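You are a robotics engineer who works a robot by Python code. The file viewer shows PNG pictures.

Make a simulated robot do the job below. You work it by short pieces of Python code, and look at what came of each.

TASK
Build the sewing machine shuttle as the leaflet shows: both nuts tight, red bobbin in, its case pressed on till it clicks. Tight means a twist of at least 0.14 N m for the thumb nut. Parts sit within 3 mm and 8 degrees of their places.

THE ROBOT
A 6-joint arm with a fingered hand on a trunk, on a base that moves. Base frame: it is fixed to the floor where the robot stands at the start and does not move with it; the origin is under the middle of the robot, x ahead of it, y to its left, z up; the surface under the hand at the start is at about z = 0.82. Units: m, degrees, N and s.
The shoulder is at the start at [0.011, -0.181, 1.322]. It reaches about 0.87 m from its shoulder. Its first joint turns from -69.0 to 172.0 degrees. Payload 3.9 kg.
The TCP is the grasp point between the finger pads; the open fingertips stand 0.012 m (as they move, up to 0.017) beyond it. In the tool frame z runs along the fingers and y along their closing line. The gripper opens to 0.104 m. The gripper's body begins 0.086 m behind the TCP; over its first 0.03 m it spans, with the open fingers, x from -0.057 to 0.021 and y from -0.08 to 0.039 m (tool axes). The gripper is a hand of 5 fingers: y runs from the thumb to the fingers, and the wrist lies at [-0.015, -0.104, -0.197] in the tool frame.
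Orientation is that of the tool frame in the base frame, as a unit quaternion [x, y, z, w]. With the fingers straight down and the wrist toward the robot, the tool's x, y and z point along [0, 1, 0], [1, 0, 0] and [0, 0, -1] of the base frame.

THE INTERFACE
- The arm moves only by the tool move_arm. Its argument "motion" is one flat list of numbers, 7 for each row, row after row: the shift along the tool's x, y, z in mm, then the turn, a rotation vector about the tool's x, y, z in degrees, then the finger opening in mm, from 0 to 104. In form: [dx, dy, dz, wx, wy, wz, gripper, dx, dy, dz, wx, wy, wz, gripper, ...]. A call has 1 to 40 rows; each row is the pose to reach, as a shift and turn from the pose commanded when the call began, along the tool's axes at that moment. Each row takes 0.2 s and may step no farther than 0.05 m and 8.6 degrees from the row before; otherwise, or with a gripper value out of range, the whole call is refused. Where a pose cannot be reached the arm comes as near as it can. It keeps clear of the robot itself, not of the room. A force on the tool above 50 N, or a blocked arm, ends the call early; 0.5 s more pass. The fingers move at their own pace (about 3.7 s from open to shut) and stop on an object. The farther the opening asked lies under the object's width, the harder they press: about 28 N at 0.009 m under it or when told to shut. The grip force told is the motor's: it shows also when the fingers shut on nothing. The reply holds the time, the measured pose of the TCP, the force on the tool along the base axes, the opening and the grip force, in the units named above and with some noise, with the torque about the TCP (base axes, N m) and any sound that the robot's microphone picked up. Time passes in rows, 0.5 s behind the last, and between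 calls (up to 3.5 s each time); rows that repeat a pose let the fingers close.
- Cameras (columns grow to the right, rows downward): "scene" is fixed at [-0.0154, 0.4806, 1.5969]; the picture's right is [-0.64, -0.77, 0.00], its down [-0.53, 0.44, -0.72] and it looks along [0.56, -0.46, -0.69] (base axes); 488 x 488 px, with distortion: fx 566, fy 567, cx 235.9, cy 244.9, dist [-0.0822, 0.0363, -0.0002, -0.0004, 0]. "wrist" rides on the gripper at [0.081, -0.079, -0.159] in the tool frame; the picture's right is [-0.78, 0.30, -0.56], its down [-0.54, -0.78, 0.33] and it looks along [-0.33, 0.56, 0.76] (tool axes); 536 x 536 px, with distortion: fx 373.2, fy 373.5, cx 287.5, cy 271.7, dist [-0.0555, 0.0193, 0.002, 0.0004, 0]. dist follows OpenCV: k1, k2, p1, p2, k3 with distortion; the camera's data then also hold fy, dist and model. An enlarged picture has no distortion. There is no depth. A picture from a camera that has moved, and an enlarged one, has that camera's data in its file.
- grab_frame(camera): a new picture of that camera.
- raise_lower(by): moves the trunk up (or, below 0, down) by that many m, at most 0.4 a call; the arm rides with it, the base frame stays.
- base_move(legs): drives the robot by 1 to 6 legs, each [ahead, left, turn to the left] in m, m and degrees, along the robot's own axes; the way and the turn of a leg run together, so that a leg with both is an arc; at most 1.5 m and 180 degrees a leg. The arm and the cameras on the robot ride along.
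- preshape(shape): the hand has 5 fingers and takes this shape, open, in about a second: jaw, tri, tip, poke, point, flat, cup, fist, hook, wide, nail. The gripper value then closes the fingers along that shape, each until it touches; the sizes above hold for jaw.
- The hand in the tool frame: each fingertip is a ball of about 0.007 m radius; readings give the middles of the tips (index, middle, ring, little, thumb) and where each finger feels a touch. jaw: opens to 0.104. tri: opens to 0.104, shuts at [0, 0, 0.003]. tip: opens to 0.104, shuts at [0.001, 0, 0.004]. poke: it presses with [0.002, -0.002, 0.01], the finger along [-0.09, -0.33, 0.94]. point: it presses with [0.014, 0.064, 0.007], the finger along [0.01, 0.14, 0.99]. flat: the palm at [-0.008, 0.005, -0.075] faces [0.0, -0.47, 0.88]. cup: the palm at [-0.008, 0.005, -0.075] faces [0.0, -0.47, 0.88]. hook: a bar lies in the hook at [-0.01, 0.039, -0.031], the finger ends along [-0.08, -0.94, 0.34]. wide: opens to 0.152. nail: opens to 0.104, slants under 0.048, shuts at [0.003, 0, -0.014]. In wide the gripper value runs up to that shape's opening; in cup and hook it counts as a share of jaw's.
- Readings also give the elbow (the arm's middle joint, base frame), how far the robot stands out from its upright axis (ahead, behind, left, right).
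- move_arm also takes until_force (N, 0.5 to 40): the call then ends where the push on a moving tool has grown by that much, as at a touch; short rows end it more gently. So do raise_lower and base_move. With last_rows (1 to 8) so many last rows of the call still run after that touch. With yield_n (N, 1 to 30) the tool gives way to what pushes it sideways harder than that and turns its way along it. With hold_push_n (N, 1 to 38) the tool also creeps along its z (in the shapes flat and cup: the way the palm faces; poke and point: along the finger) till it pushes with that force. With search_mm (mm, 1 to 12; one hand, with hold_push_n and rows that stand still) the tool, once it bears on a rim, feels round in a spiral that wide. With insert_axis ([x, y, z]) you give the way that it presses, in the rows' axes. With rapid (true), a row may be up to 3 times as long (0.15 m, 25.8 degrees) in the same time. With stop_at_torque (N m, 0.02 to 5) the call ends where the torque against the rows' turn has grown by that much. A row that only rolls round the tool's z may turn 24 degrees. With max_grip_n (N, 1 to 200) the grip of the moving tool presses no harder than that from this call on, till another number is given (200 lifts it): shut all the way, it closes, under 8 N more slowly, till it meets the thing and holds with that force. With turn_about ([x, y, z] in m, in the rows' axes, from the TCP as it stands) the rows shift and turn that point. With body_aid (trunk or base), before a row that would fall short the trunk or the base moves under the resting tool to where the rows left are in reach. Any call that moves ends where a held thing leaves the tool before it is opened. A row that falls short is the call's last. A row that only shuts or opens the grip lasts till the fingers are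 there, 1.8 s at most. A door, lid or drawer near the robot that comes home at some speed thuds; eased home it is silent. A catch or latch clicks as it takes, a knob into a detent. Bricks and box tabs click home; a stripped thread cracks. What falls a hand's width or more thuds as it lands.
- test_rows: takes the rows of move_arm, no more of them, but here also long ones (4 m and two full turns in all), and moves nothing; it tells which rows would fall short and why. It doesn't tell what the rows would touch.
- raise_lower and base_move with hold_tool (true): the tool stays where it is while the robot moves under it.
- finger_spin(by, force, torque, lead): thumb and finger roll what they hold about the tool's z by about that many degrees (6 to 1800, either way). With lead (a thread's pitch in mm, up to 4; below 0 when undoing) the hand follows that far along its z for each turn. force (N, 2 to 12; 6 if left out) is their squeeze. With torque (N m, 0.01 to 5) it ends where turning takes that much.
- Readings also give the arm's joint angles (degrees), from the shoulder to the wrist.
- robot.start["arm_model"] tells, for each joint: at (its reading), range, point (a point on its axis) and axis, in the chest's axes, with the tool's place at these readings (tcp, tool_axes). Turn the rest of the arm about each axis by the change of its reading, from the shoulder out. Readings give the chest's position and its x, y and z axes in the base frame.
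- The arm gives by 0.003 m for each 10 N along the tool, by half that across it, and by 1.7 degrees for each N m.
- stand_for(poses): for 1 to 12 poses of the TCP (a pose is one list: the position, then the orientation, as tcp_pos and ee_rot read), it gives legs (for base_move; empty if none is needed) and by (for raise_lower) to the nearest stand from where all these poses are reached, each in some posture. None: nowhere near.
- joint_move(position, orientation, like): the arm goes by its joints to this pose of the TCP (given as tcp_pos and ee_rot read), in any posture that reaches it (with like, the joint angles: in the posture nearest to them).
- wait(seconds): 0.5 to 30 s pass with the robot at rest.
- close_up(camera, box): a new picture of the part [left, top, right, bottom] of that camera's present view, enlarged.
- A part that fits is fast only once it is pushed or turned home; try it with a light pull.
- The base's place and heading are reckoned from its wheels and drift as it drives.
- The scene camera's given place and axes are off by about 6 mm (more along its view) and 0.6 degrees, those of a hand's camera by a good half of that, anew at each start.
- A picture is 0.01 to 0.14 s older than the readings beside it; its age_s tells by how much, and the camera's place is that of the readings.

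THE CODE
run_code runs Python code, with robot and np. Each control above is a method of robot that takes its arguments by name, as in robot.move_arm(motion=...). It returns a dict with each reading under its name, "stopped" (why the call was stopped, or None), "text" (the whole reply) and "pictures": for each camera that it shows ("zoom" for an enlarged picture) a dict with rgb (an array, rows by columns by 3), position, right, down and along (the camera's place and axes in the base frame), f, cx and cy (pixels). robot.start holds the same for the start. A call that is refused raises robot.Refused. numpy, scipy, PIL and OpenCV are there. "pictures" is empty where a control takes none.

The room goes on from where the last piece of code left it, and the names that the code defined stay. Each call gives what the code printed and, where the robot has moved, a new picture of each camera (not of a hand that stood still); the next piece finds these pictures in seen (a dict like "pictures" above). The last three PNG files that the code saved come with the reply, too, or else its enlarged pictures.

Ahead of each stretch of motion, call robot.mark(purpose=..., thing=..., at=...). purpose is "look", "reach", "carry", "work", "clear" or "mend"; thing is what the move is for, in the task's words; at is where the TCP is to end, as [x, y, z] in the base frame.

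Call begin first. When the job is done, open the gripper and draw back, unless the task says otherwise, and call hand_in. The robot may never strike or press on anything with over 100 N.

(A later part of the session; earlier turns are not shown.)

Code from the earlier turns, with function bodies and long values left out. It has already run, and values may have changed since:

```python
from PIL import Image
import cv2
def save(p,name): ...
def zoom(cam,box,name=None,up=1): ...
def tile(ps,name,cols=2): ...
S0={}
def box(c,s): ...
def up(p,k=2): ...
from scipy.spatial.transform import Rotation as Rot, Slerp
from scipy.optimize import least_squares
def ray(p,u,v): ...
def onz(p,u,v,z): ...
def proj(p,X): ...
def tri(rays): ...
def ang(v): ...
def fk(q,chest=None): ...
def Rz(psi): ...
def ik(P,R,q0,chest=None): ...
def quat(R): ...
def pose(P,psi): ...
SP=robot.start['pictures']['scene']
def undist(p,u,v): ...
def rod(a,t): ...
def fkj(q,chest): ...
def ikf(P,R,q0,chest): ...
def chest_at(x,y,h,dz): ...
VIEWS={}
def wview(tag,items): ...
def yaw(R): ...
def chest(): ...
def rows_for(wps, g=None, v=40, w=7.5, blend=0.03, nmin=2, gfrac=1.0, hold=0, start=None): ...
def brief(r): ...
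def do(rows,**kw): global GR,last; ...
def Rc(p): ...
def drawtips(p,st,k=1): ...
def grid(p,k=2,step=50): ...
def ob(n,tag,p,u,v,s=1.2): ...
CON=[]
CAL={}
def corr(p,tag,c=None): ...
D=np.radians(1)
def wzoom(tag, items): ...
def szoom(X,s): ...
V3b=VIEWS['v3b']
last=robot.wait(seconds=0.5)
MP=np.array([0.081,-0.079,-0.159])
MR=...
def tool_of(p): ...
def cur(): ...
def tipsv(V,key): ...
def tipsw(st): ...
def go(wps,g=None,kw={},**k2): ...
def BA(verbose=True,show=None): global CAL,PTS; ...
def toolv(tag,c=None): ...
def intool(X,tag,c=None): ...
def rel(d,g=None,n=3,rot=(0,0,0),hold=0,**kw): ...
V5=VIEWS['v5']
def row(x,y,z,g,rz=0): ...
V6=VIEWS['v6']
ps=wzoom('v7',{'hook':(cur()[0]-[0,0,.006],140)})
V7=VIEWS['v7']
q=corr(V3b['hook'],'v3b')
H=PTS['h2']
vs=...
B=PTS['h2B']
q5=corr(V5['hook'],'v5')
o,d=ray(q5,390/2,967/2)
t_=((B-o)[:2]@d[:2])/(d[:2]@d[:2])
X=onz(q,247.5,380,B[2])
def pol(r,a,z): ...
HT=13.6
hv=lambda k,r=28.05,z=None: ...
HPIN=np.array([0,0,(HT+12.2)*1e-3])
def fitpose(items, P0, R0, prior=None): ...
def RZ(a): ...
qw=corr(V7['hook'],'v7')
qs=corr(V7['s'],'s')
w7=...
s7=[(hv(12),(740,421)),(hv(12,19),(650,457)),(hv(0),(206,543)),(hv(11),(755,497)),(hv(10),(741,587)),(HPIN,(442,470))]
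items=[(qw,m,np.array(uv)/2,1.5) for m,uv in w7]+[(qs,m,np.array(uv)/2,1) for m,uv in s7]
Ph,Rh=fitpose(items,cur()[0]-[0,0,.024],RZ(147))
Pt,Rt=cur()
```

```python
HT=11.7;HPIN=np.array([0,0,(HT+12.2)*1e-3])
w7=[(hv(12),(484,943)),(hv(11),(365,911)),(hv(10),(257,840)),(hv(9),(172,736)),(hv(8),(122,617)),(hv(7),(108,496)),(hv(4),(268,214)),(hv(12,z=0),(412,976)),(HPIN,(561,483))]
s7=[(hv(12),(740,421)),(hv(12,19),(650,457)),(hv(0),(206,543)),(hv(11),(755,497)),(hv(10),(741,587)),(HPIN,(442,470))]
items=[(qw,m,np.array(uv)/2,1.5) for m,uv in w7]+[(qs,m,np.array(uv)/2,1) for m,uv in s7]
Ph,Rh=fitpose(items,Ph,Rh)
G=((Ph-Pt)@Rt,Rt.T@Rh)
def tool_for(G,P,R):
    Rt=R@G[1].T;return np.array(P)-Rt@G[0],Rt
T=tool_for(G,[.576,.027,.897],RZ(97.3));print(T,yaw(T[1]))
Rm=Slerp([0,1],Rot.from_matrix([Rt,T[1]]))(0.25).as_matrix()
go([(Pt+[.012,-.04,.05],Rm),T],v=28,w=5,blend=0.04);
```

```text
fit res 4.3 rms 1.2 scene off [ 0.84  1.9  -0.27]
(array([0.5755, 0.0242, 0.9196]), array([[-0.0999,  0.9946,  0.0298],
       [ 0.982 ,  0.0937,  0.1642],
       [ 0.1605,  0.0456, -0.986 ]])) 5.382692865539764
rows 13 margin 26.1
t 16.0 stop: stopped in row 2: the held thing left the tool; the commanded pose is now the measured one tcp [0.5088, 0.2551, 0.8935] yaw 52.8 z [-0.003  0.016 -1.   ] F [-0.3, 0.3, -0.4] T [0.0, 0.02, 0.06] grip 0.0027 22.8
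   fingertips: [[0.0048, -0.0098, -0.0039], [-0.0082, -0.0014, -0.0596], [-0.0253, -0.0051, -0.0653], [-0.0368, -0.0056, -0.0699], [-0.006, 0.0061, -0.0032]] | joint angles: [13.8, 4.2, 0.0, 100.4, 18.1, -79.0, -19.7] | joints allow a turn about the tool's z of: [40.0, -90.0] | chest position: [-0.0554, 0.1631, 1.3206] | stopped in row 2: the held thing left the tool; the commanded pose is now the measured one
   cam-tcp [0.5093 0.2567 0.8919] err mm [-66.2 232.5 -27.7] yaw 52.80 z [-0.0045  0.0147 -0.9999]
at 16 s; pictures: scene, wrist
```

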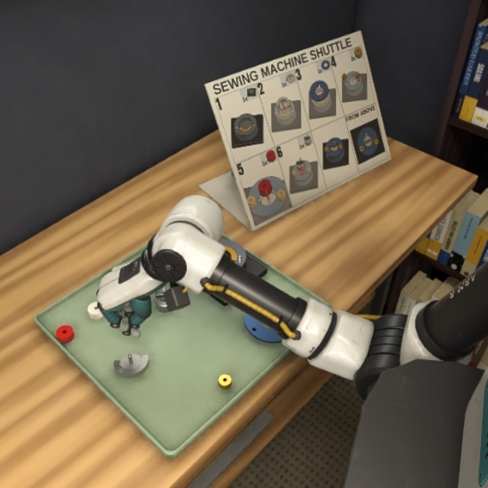

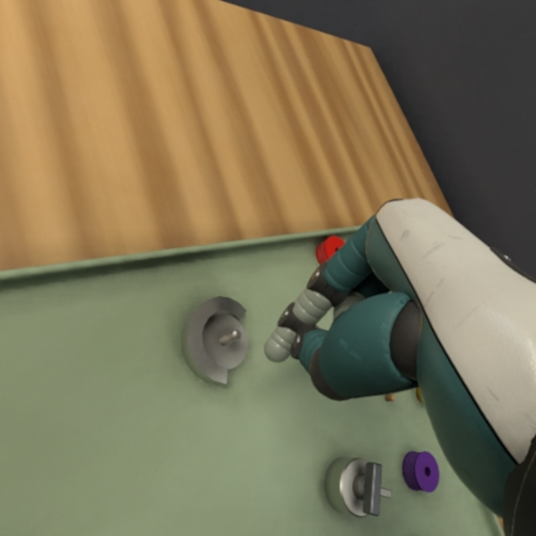

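```python
last=robot.wait(seconds=0.5);brief(last)
ps=wview('v8',{'hook':((218,340),130),'purple':((423,471),80),'case':((360,487),96)})
V8=VIEWS['v8'];V8['s']=zoom('scene',box((131,364),50))
Image.fromarray(up(ps[0])).save('a.png');Image.fromarray(up(V8['s'])).save('c.png');tile(ps[1:],'b.png')
def scan(P,psis,tilt=0):
    out=[]
    for ps_ in psis:
        q=[20,10,0,85,0,-70,0]
        for a in np.linspace(30,ps_,8):
            q,m=ikf(np.array(P),Rz(a)@Rot.from_euler('y',tilt,degrees=True).as_matrix(),q,chest())
        out.append((ps_,round(m),q.round(0)))
    return out
for o in scan([.503,.268,.85],[-30,-22,-10,0,120,135,150,158]): print('pick',o)
for o in scan([.576,.027,.88],[-80,-73,-60,-50,70,85,97,107]): print('place',o)
```

```text
t 16.5 stop: None tcp [0.509, 0.2556, 0.8932] yaw 52.8 z [-0.006  0.015 -1.   ] F [-0.7, 0.2, -0.4] T [-0.01, 0.0, -0.02] grip 0.0 3.2
   mean force: [0.05, -0.53, 0.3] | fingertips: [[0.0041, -0.0024, 0.0002], [-0.0081, -0.0034, -0.0486], [-0.0248, -0.0069, -0.0559], [-0.0359, -0.008, -0.0633], [-0.0067, 0.0019, -0.0004]] | joint angles: [13.9, 4.2, 0.0, 100.3, 18.1, -79.0, -19.8] | chest position: [-0.0553, 0.1636, 1.3206]
pick (-30, 7, array([ 18., -16.,   0.,  74., -49., -77.,  68.]))
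pick (-22, 8, array([ 16., -15.,   0.,  78., -46., -74.,  59.]))
pick (-10, 9, array([ 14., -14.,   0.,  82., -40., -69.,  46.]))
pick (0, 10, array([ 12., -13.,   0.,  86., -33., -67.,  34.]))
pick (120, 16, array([ 33.,   8.,   0.,  66.,  44., -99., -87.]))
pick (135, 10, array([  40.,    7.,    0.,   55.,   41., -105., -102.]))
pick (150, 8, array([  48.,    4.,    0.,   40.,   35., -107., -119.]))
pick (158, 9, array([  54.,    3.,    0.,   29.,   30., -106., -128.]))
place (-80, 11, array([  25.,   13.,    0.,   70.,  -25., -104.,  100.]))
place (-73, 14, array([  23.,   13.,    0.,   73.,  -25., -101.,   94.]))
place (-60, 20, array([ 18.,  15.,   0.,  80., -23., -95.,  83.]))
place (-50, 24, array([ 15.,  16.,   0.,  84., -21., -91.,  76.]))
place (70, 46, array([  9.,  46.,   0.,  84.,  72., -69., -48.]))
place (85, 35, array([ 17.,  43.,   0.,  75.,  75., -80., -66.]))
place (97, 25, array([ 24.,  41.,   0.,  67.,  73., -90., -79.]))
place (107, 18, array([ 30.,  38.,   0.,  60.,  70., -97., -91.]))
at 16 s; pictures: scene, wrist, a.png, c.png, b.png
```

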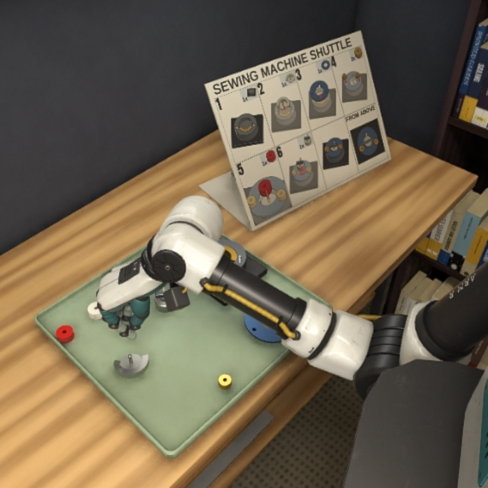

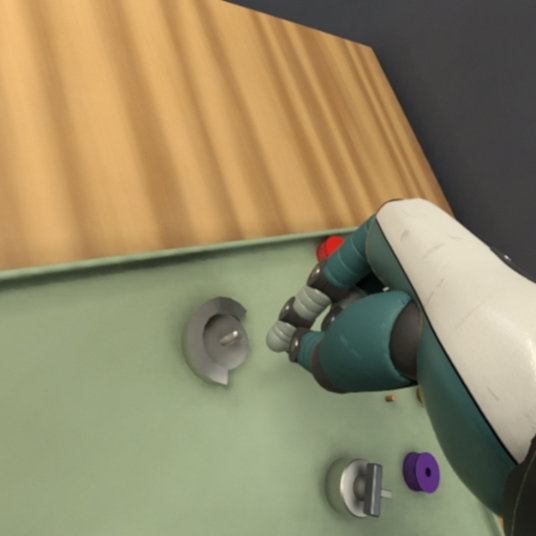

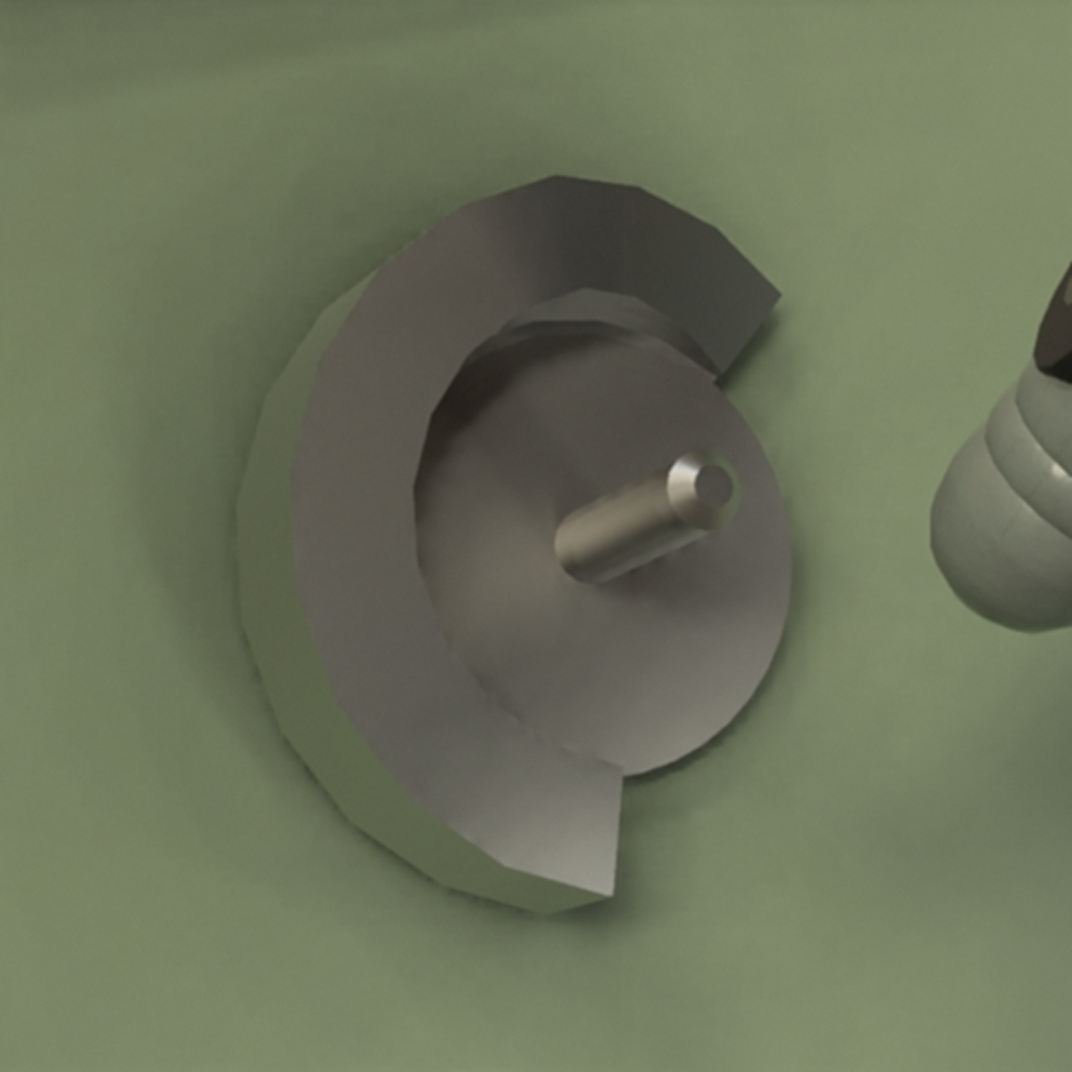

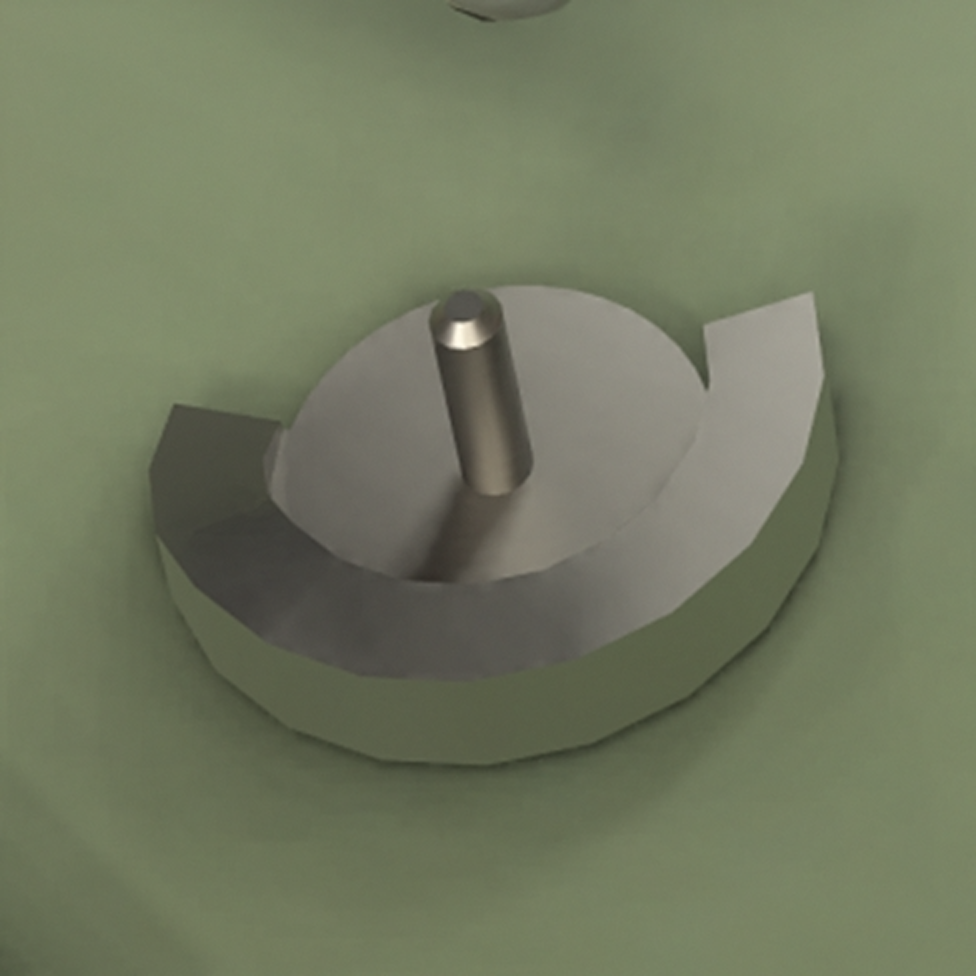

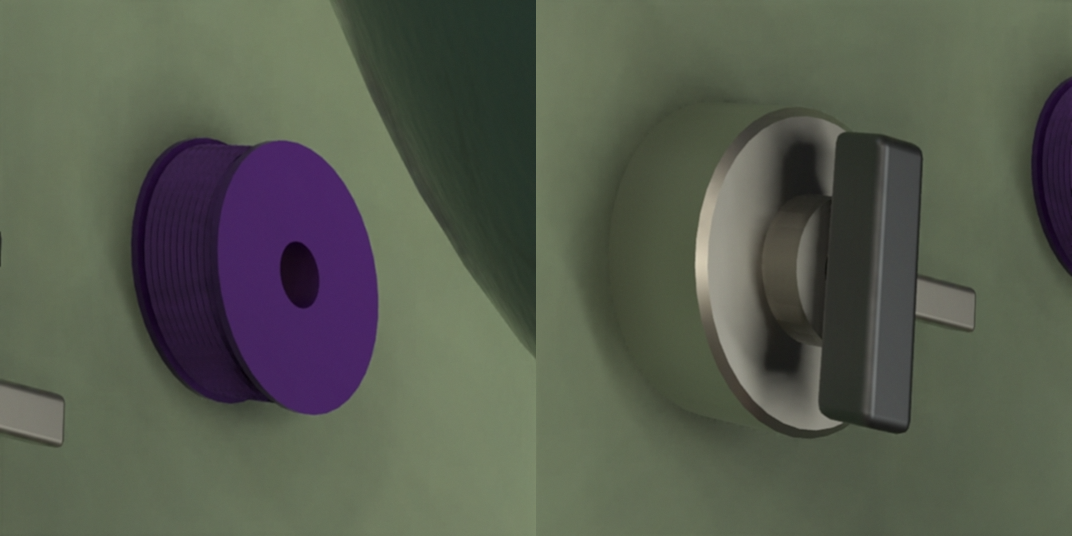

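```python
for n,a,b in [('h3',(713,485),(463,306)),('h3A',(781,294),(174,404)),('h3B',(612,895),(811,291.5))]:
    ob(n,'v8',V8['hook'],a[0]/2,a[1]/2);ob(n,'s',V8['s'],b[0]/2,b[1]/2)
ob('purple','v8',V8['purple'],299.5,274.5);ob('tabL','v8',V8['case'],975-536,291,2);ob('tabR','v8',V8['case'],974-536,331,2)
CON.append(lambda X:[(X['h3'][2]-X['hook'][2])/2e-4,(X['h3B'][2]-X['hookB'][2])/2e-4])
BA(show=['h3','h3A','h3B'])
H=PTS['h3'];aA=ang(PTS['h3A']-H);aB=ang(PTS['h3B']-H)%360;hd=(aA+aB)/2;print(aA,aB,hd)
WP=robot.start['pictures']['wrist']
for n,a,b in [('TL',(205,83.5),(328,133)),('BL',(252,230),(143,354)),('BR',(392,158),(398,494))]:
    print(n,tri([ray(corr(SP,'s'),*undist(SP,*a)),ray(corr(WP,'v0'),*undist(WP,*b))]))
psi=hd+9;R=Rz(psi)
Pg=H-R@np.array([.0008,-.001,.016])
rows,mm=rows_for([(Pg+[0,0,.012],psi-25),(Pg,psi)],15)
print(robot.test_rows(motion=[float(x) for r_ in rows for x in r_])['text'])
robot.mark(purpose='mend',thing='shuttle hook',at=[float(x) for x in H-[0,0,.004]])
go([(Pg+[0,0,.012],psi-25),(Pg,psi)],g=15,kw=dict(max_grip_n=7));
```

```text
cost 22.0 n 110
s [-0.84  3.91 16.54] [ 0.477  0.08  -0.088] [0.0007] sd [3.5003 3.2543 4.4579] [0.189  0.2197 0.2415]
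w [-1.21  0.74 -2.45] [ 0.034 -0.106  0.199] [-0.] sd [1.0286 0.9797 1.4358] [0.1792 0.2285 0.2093]
v0 [1.05 0.23 0.02] [-0.001 -0.002  0.047] []
v1 [-0.07  0.25  0.3 ] [ 0.005 -0.033 -0.073] []
v2 [-0.41 -0.01 -0.45] [-0.007 -0.094  0.046] []
v3 [ 0.27 -0.04  0.23] [-0.031 -0.017 -0.034] []
v3b [ 0.24 -0.12  0.28] [-0.022 -0.005 -0.003] []
v4 [0.59 0.09 0.71] [0.096 0.135 0.102] []
v5 [-0.93  0.03 -0.44] [-0.025 -0.012 -0.023] []
v8 [ 0.15 -0.17 -0.54] [-0.004  0.052 -0.021] []
h3 [0.5044 0.2682 0.851 ] [1.  0.9 1.1]
h3A [0.5257 0.2861 0.8303] [1.1 0.9 1.4]
h3B [0.4958 0.2416 0.8387] [1.  0.9 1.2]
big [('hookBi', 's', array([ 1.8, -0.3])), ('hookBi', 'v2', array([ 0.5, -2.6]))]
40.085907223264364 252.23612150656265 146.1610143649135
TL (array([ 0.7845, -0.103 ,  1.0787]), [np.float64(4.7642398413958025e-06), np.float64(4.764239841146365e-06)])
BL (array([ 0.6296, -0.0957,  0.8207]), [np.float64(0.0016588922878520201), np.float64(0.0016588922878519293)])
BR (array([ 0.6117, -0.514 ,  0.8245]), [np.float64(0.00014835290945598172), np.float64(0.00014835290945596565)])
every row is in reach
fingertips at the last pose, as now bent (base frame): [[0.505, 0.263, 0.868], [0.51, 0.274, 0.916], [0.521, 0.288, 0.924], [0.527, 0.297, 0.931], [0.505, 0.275, 0.868]]
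rows 16 margin 3.9
t 20.1 stop: None tcp [0.5032, 0.268, 0.8676] yaw 155.1 z [ 0.001  0.003 -1.   ] F [0.1, 0.5, 0.0] T [0.0, 0.01, 0.01] grip 0.0166 0.1
   fingertips: [[0.0006, 0.0144, 0.0035], [-0.0081, -0.0034, -0.0486], [-0.025, -0.0067, -0.0545], [-0.0355, -0.0079, -0.0624], [-0.0012, -0.0146, 0.0031]] | joint angles: [47.9, 3.7, 0.0, 43.7, 33.6, -112.5, -120.8] | joints allow a turn about the tool's z of: [140.0, -10.0] | chest position: [-0.0542, 0.1655, 1.3208]
   cam-tcp [0.5031 0.2681 0.8662] err mm [-0.7 -1.2 -0.8] yaw 155.37 z [ 0.0014  0.0021 -1.    ]
at 20 s; pictures: scene, wrist
```

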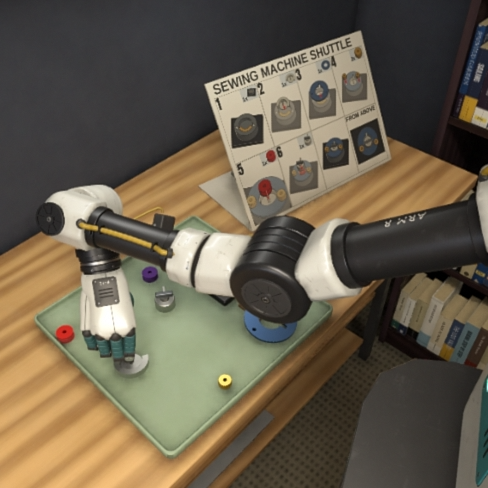

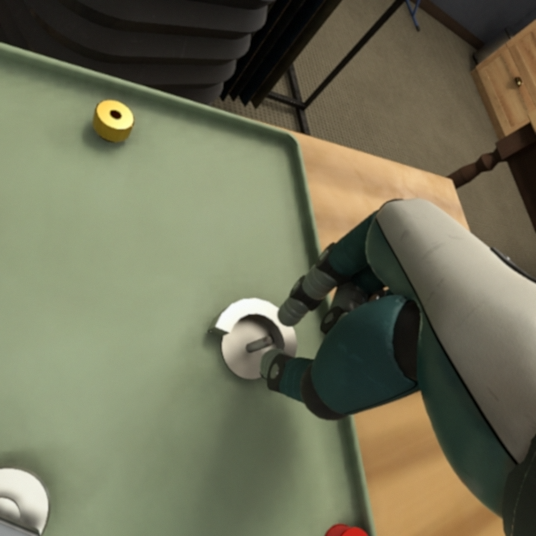

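```python
ps=wzoom('v9',{'hook':(PTS['h3']-[0,0,.006],140)})
ps+=wview('v9',{'nut2':((114,119),80),'case':((45,490),90)})
V9=VIEWS['v9'];V9['s']=szoom(cur()[0]-[0,0,.012],60)
Image.fromarray(drawtips(corr(ps[0],'v9'),last,2)).save('a.png');tile(ps[1:],'b.png');Image.fromarray(drawtips(corr(V9['s'],'s'),last,2)).save('c.png')
print(proj(corr(ps[0],'v9'),[PTS[n] for n in('h3','h3A','h3B')])*2)
```

```text
cam in tool [ 0.081 -0.079 -0.159]
[[578.4207 516.1973]
 [646.4599 847.5393]
 [169.3843 408.9251]]
at 20 s; pictures: a.png, b.png, c.png
```

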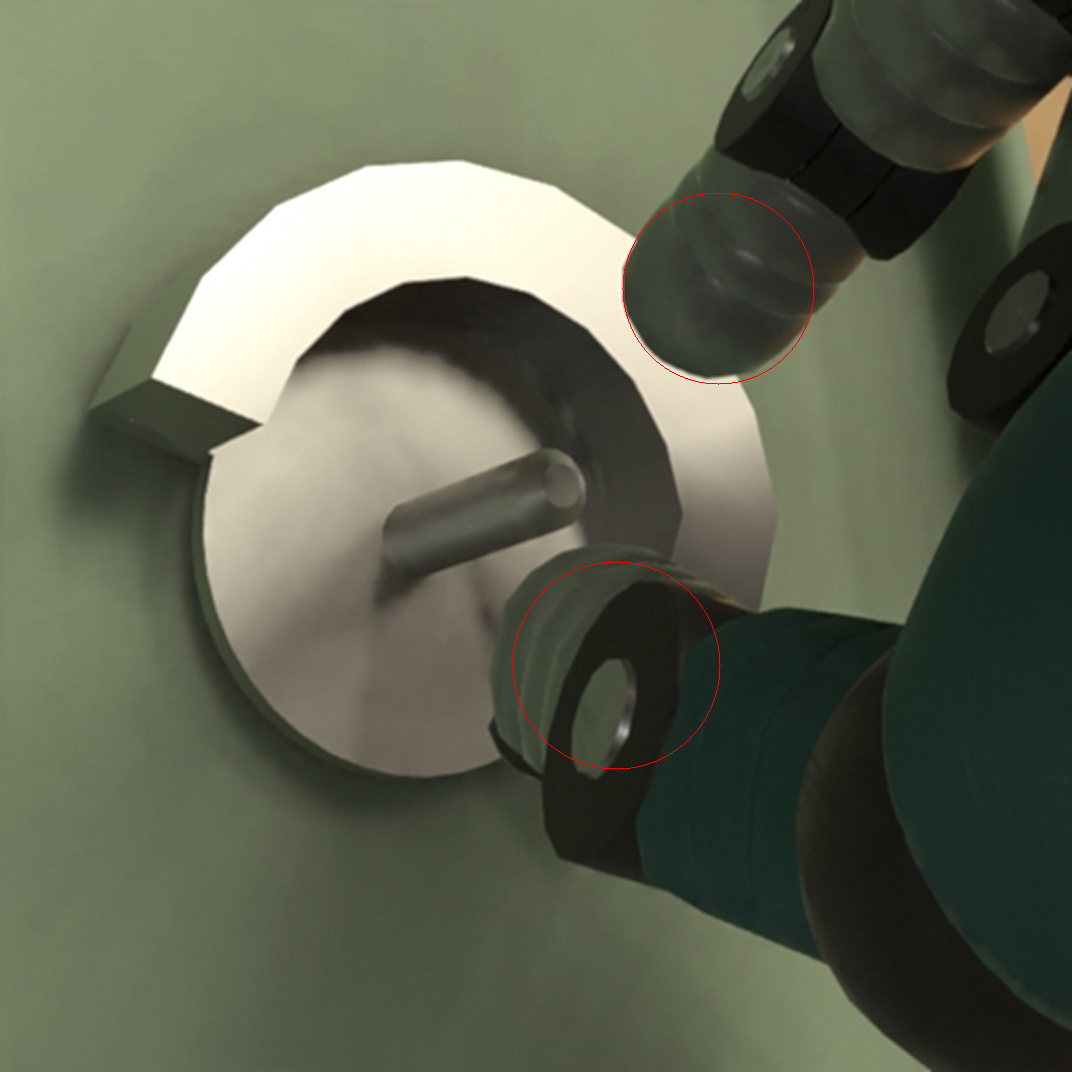

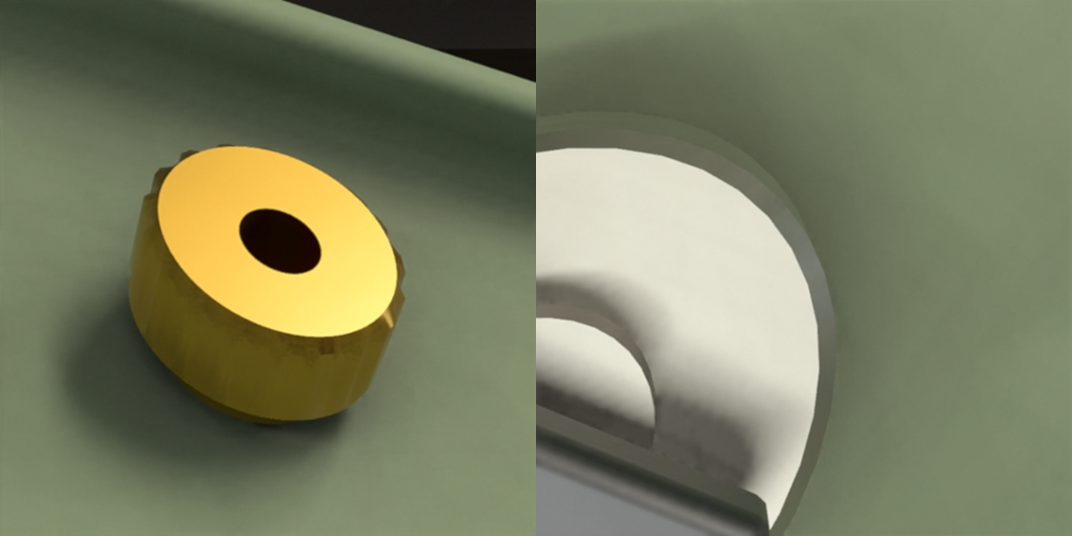

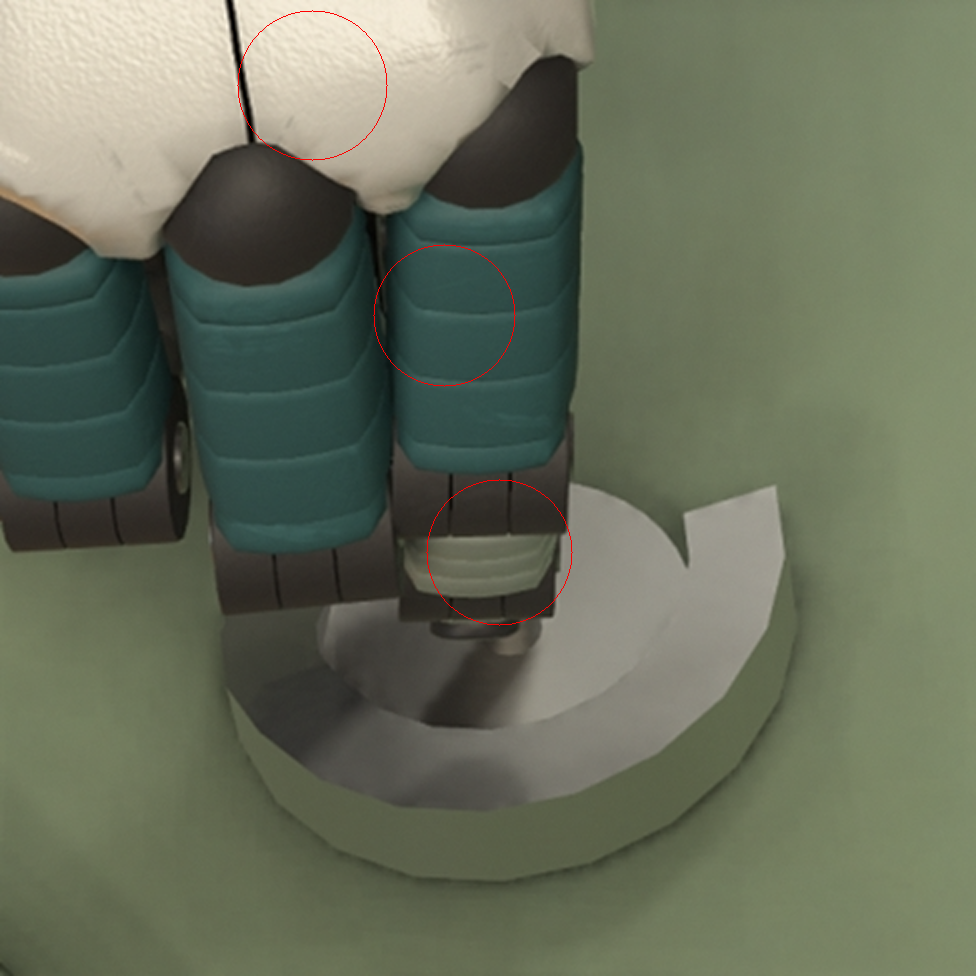

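```python
ob('h3','v9',V9['hook'],562/2,486/2);ob('h3B','v9',V9['hook'],152/2,378/2);ob('nut2','v9',V9['nut2'],280,241);ob('nut2','s',S0['nut2'],243,715-488)
ob('h3Bi','v9',V9['hook'],264/2,424/2);ob('h3Bi','s',V8['s'],703/2,325/2);ob('h3Bi','v8',V8['hook'],622.5/2,767/2,2)
CON.append(lambda X:[(X['nut2'][2]-X['nut1'][2])/2e-4,(X['h3B'][2]-X['h3Bi'][2])/2e-4])
VS=np.r_[[.0013]*3,[.15*D]*3]
BA(show=['h3','h3A','h3B','nut1','nut2']);print(intool(PTS['h3'],'v9'),intool(PTS['h2'],'v5'))
P,R=toolv('v9');print(proj(corr(V9['s'],'s'),P+R@np.array(last['fingertips'][0]))*2)
```

```text
cost 21.9 n 120
s [-0.87  2.02 15.83] [ 0.4    0.117 -0.223] [0.0008] sd [3.3755 2.9053 4.9148] [0.1699 0.2209 0.2294]
w [-0.78  1.04 -2.68] [-0.017 -0.226  0.154] [0.] sd [0.9179 0.9189 1.3591] [0.1869 0.2031 0.2173]
v0 [1.36 0.33 0.02] [-0.001 -0.002  0.058] []
v1 [-0.05  0.24  0.61] [-0.002 -0.057 -0.038] []
v2 [-0.58  0.02 -0.46] [-0.019 -0.119  0.046] []
v3 [ 0.11 -0.13  0.28] [-0.038  0.001 -0.043] []
v3b [ 0.08 -0.29  0.3 ] [-0.019  0.009  0.002] []
v4 [ 0.44 -0.11  0.97] [0.093 0.199 0.116] []
v5 [-1.18 -0.18 -0.51] [-0.016 -0.007 -0.026] []
v8 [ 0.07 -0.25 -0.53] [-0.021  0.063 -0.028] []
v9 [ 0.86  0.8  -0.53] [ 0.019 -0.037 -0.077] []
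h3 [0.504  0.2674 0.851 ] [0.8 0.8 1.2]
h3A [0.5253 0.2854 0.8302] [0.9 0.8 1.4]
h3B [0.4955 0.2408 0.8388] [0.8 0.8 1.2]
nut1 [0.6845 0.19   0.8417] [1.4 1.2 1.2]
nut2 [0.3786 0.1758 0.8417] [1.2 1.2 1.2]
big [('hookBi', 'v2', array([ 0.5, -2.7]))]
[ 0.0015 -0.0005  0.0147] [ 0.0016 -0.0017 -0.0022]
[[477.8436 554.8683]]
at 20 s; pictures: none, as the robot has not moved
```

```python
rel([0.7,-1.0,18.0],n=4,until_force=3)
def tcam(p):
    # the wrist picture with its camera placed in the tool frame
    k=CAL['w'];R=MR@Rot.from_rotvec(k[3:6]).as_matrix()
    return dict(position=MP+MR@k[:3],right=R[:,0],down=R[:,1],along=R[:,2],f=p['f']*(1+k[6]),cx=p['cx'],cy=p['cy'],rgb=p.get('rgb'))
def drawt(p,k=2,pts=()):
    q=tcam(p);im=up(p,k).copy()
    for X in np.array(last['fingertips'])[[0,4]]:
        uv=proj(q,X)[0];rr=q['f']*0.007/((X-q['position'])@q['along'])
        cv2.circle(im,(int(uv[0]*k),int(uv[1]*k)),int(rr*k),(255,0,0),1)
    for X in pts:
        uv=proj(q,np.array(X)*1e-3)[0]*k;cv2.drawMarker(im,(int(uv[0]),int(uv[1])),(0,255,255),cv2.MARKER_CROSS,12,1)
    return im
ps=wview('v10',{'hook':((270,342),140),'nut2':((114,95),90)});V10=VIEWS['v10'];V10['s']=szoom(PTS['h3']-[0,0,.003],60)
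Image.fromarray(drawt(ps[0],2,[(0.8,0.5,-3.3)])).save('a.png');tile(ps[1:],'b.png');Image.fromarray(up(V10['s'])).save('c.png')
```

```text
t 21.4 stop: None tcp [0.504, 0.2668, 0.8501] yaw 155.1 z [-0.001  0.002 -1.   ] F [0.5, 0.1, 0.1] T [0.0, 0.03, 0.0] grip 0.0165 0.0
   fingertips: [[0.0012, 0.0138, 0.0033], [-0.0081, -0.0034, -0.0486], [-0.025, -0.0067, -0.0545], [-0.0355, -0.0079, -0.0624], [-0.0012, -0.0146, 0.0031]] | joint angles: [50.1, 3.7, 0.0, 35.7, 32.3, -107.8, -124.1] | joints allow a turn about the tool's z of: [140.0, 0.0] | chest position: [-0.0542, 0.1654, 1.3209]
   cam-tcp [0.5033 0.2661 0.8479] yaw 155.19 z [-0.0017 -0.0006 -1.    ]
at 21 s; pictures: scene, wrist, a.png, b.png, c.png
```

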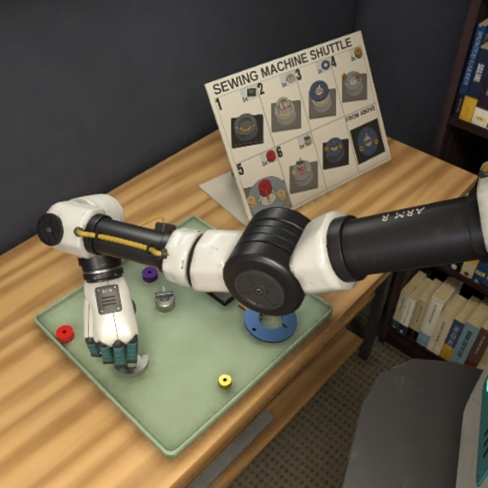

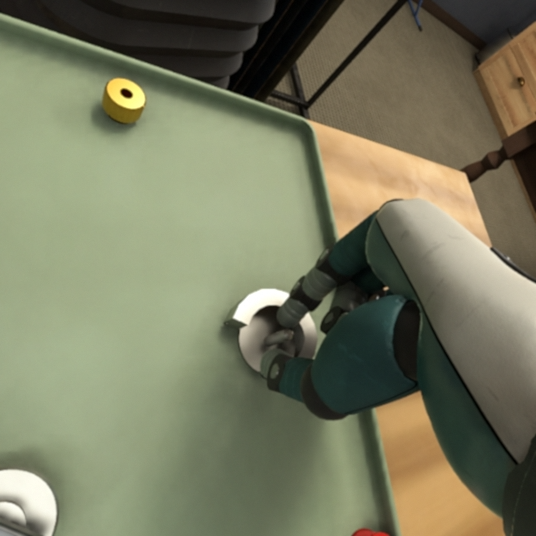

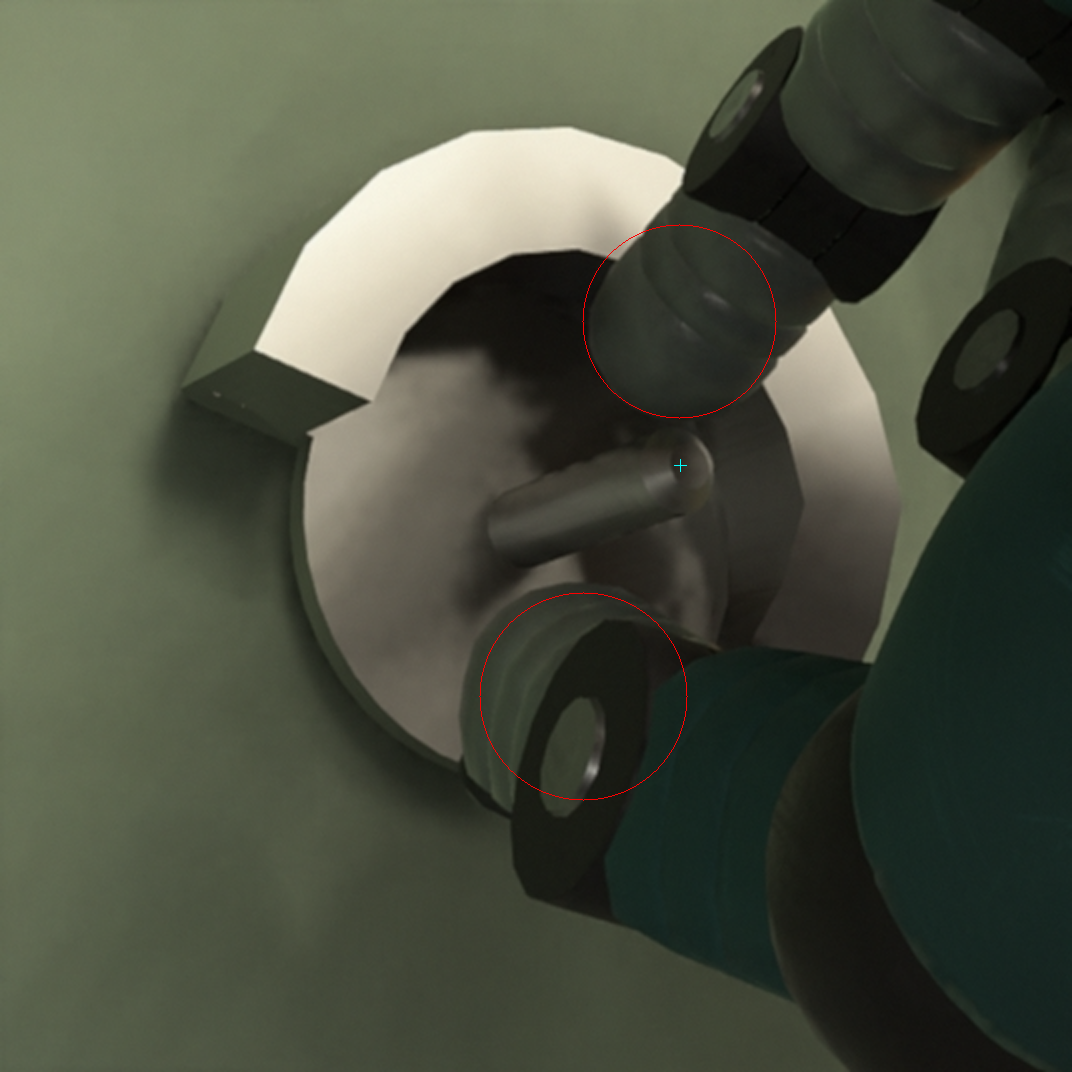

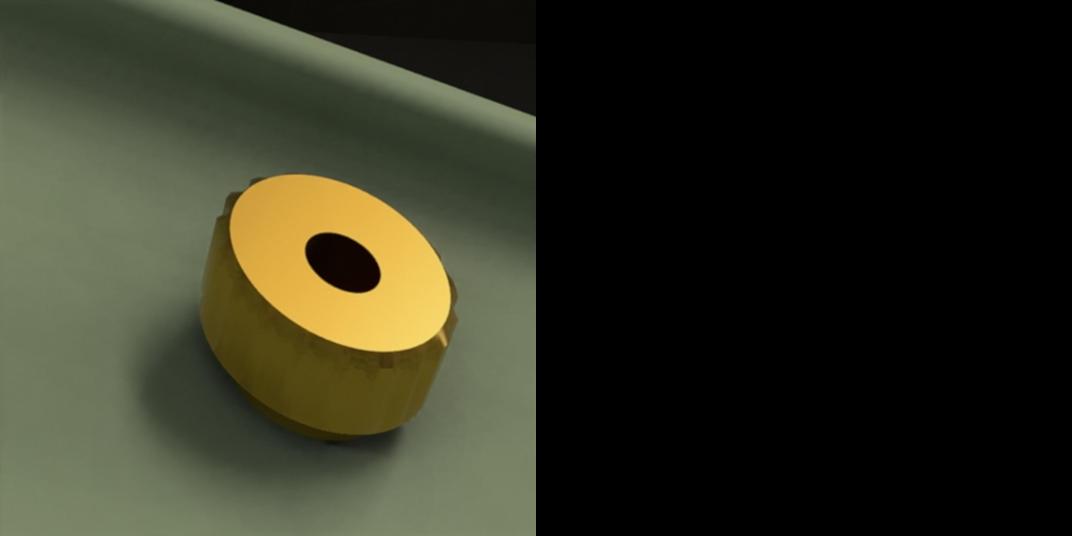

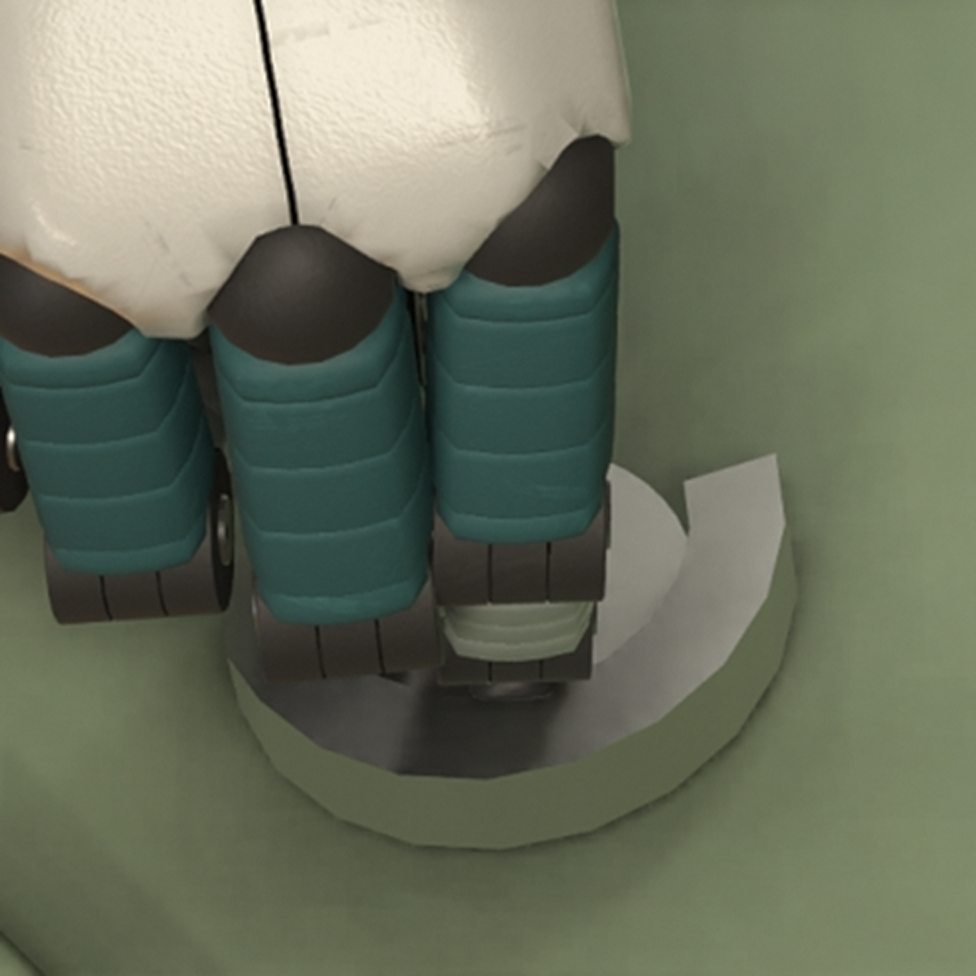

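```python
do([row(0,0,0,0),row(0,0,0,0),row(0,0,0,0)],max_grip_n=7)
a=zoom('wrist',box((270,342),140))
last=robot.wait(seconds=1);brief(last)
b=zoom('wrist',box((270,342),140))
tile([drawt(a,1),drawt(b,1)],'a.png')
```

```text
t 23.4 stop: None tcp [0.5039, 0.2667, 0.8501] yaw 155.1 z [-0.001  0.002 -1.   ] F [-1.2, 0.1, 0.7] T [-0.02, 0.04, 0.01] grip 0.0019 6.9
   mean force: [-0.27, 0.02, 0.06] | fingertips: [[0.0007, 0.0075, 0.0041], [-0.0081, -0.003, -0.0552], [-0.0248, -0.007, -0.063], [-0.0359, -0.008, -0.0687], [-0.0004, -0.0076, 0.0037]] | touch: [[0.0004, 0.0027, 0.0035], -, -, -, [-0.0003, -0.0032, 0.0026]] | joint angles: [50.1, 3.7, 0.0, 35.7, 32.3, -107.9, -124.1] | joints allow a turn about the tool's z of: [140.0, 0.0] | chest position: [-0.0544, 0.1654, 1.3209]
t 24.4 stop: None tcp [0.5039, 0.2666, 0.8501] yaw 155.1 z [-0.001  0.002 -1.   ] F [0.7, 0.9, -0.3] T [0.0, 0.02, 0.01] grip 0.0019 7.5
   mean force: [-0.58, 0.25, -0.08] | fingertips: [[0.0007, 0.0075, 0.0041], [-0.0079, -0.0012, -0.0599], [-0.0251, -0.0053, -0.0644], [-0.0366, -0.006, -0.0712], [-0.0004, -0.0076, 0.0037]] | touch: [[0.0011, 0.0026, 0.0048], -, -, -, [0.0006, -0.0039, 0.0032]] | joint angles: [50.1, 3.7, 0.0, 35.7, 32.3, -107.8, -124.1] | chest position: [-0.0544, 0.1654, 1.3209]
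at 24 s; pictures: scene, wrist, a.png
```

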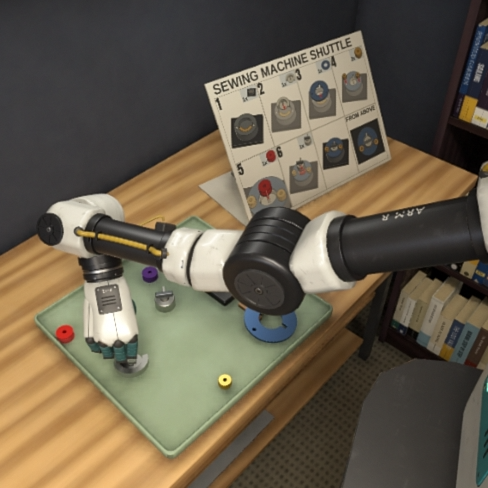

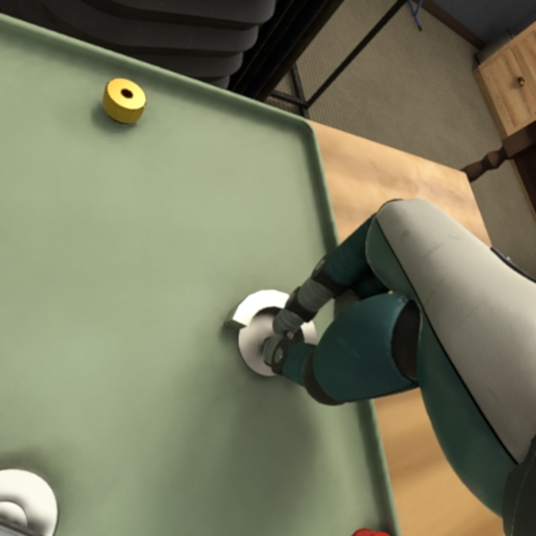

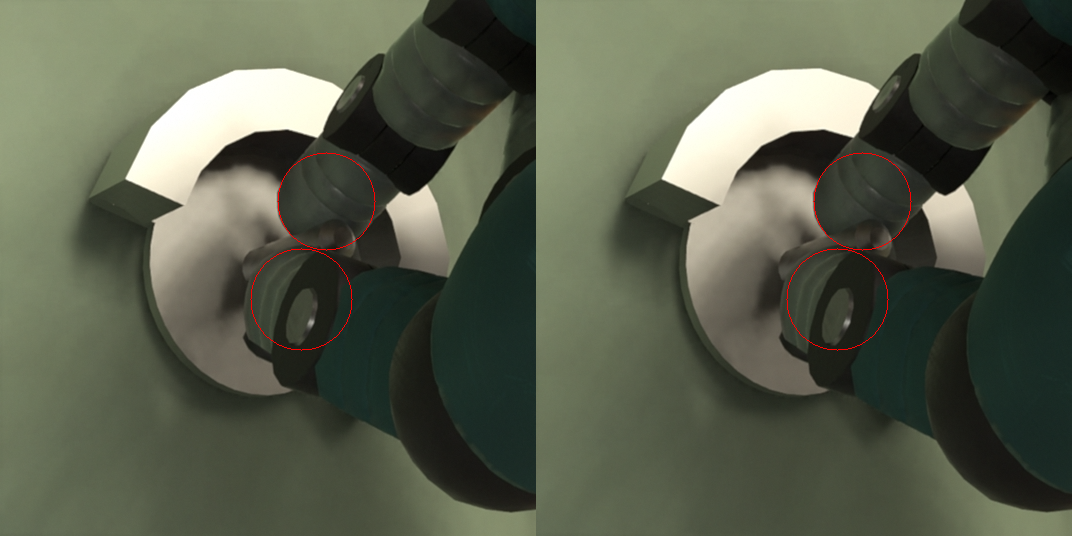

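```python
robot.mark(purpose='carry',thing='shuttle hook',at=[0.576,0.027,0.875])
do([row(0,0,-2,0),row(0,0,-5.5,0),row(0,0,-8,0)])
c_=zoom('wrist',box((270,342),140))
last=robot.wait(seconds=1.5);brief(last)
d_=zoom('wrist',box((270,342),140))
tile([b,c_,d_,cv2.absdiff(up(c_,1),up(d_,1))*2],'a.png')
```

```text
t 25.3 stop: None tcp [0.5051, 0.2669, 0.8594] yaw 155.1 z [ 0.  0. -1.] F [-0.8, -0.3, -1.7] T [0.01, -0.02, 0.0] grip 0.0017 6.6
   fingertips: [[0.0007, 0.0075, 0.0041], [-0.0079, -0.0012, -0.0599], [-0.0251, -0.0053, -0.0644], [-0.0366, -0.006, -0.0712], [-0.0004, -0.0076, 0.0037]] | touch: [[0.0011, 0.0026, 0.0042], -, -, -, [0.0009, -0.0028, 0.0026]] | joint angles: [49.1, 3.8, 0.0, 39.7, 32.9, -110.3, -122.4] | joints allow a turn about the tool's z of: [140.0, -10.0] | chest position: [-0.0541, 0.1654, 1.3209]
t 26.8 stop: None tcp [0.5051, 0.2668, 0.8591] yaw 155.1 z [ 0.  0. -1.] F [-0.6, -0.2, -1.6] T [0.02, -0.02, 0.01] grip 0.0024 7.1
   mean force: [0.11, 0.06, -0.9] | fingertips: [[0.0022, 0.008, 0.0032], [-0.0079, -0.0012, -0.0599], [-0.0253, -0.004, -0.0646], [-0.0366, -0.006, -0.0712], [0.0, -0.0085, 0.0017]] | touch: [[0.0003, 0.0038, 0.0034], -, -, -, [0.0008, -0.0025, 0.0034]] | joint angles: [49.1, 3.8, 0.0, 39.6, 32.9, -110.2, -122.5] | chest position: [-0.0541, 0.1654, 1.3209]
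at 27 s; pictures: scene, wrist, a.png
```

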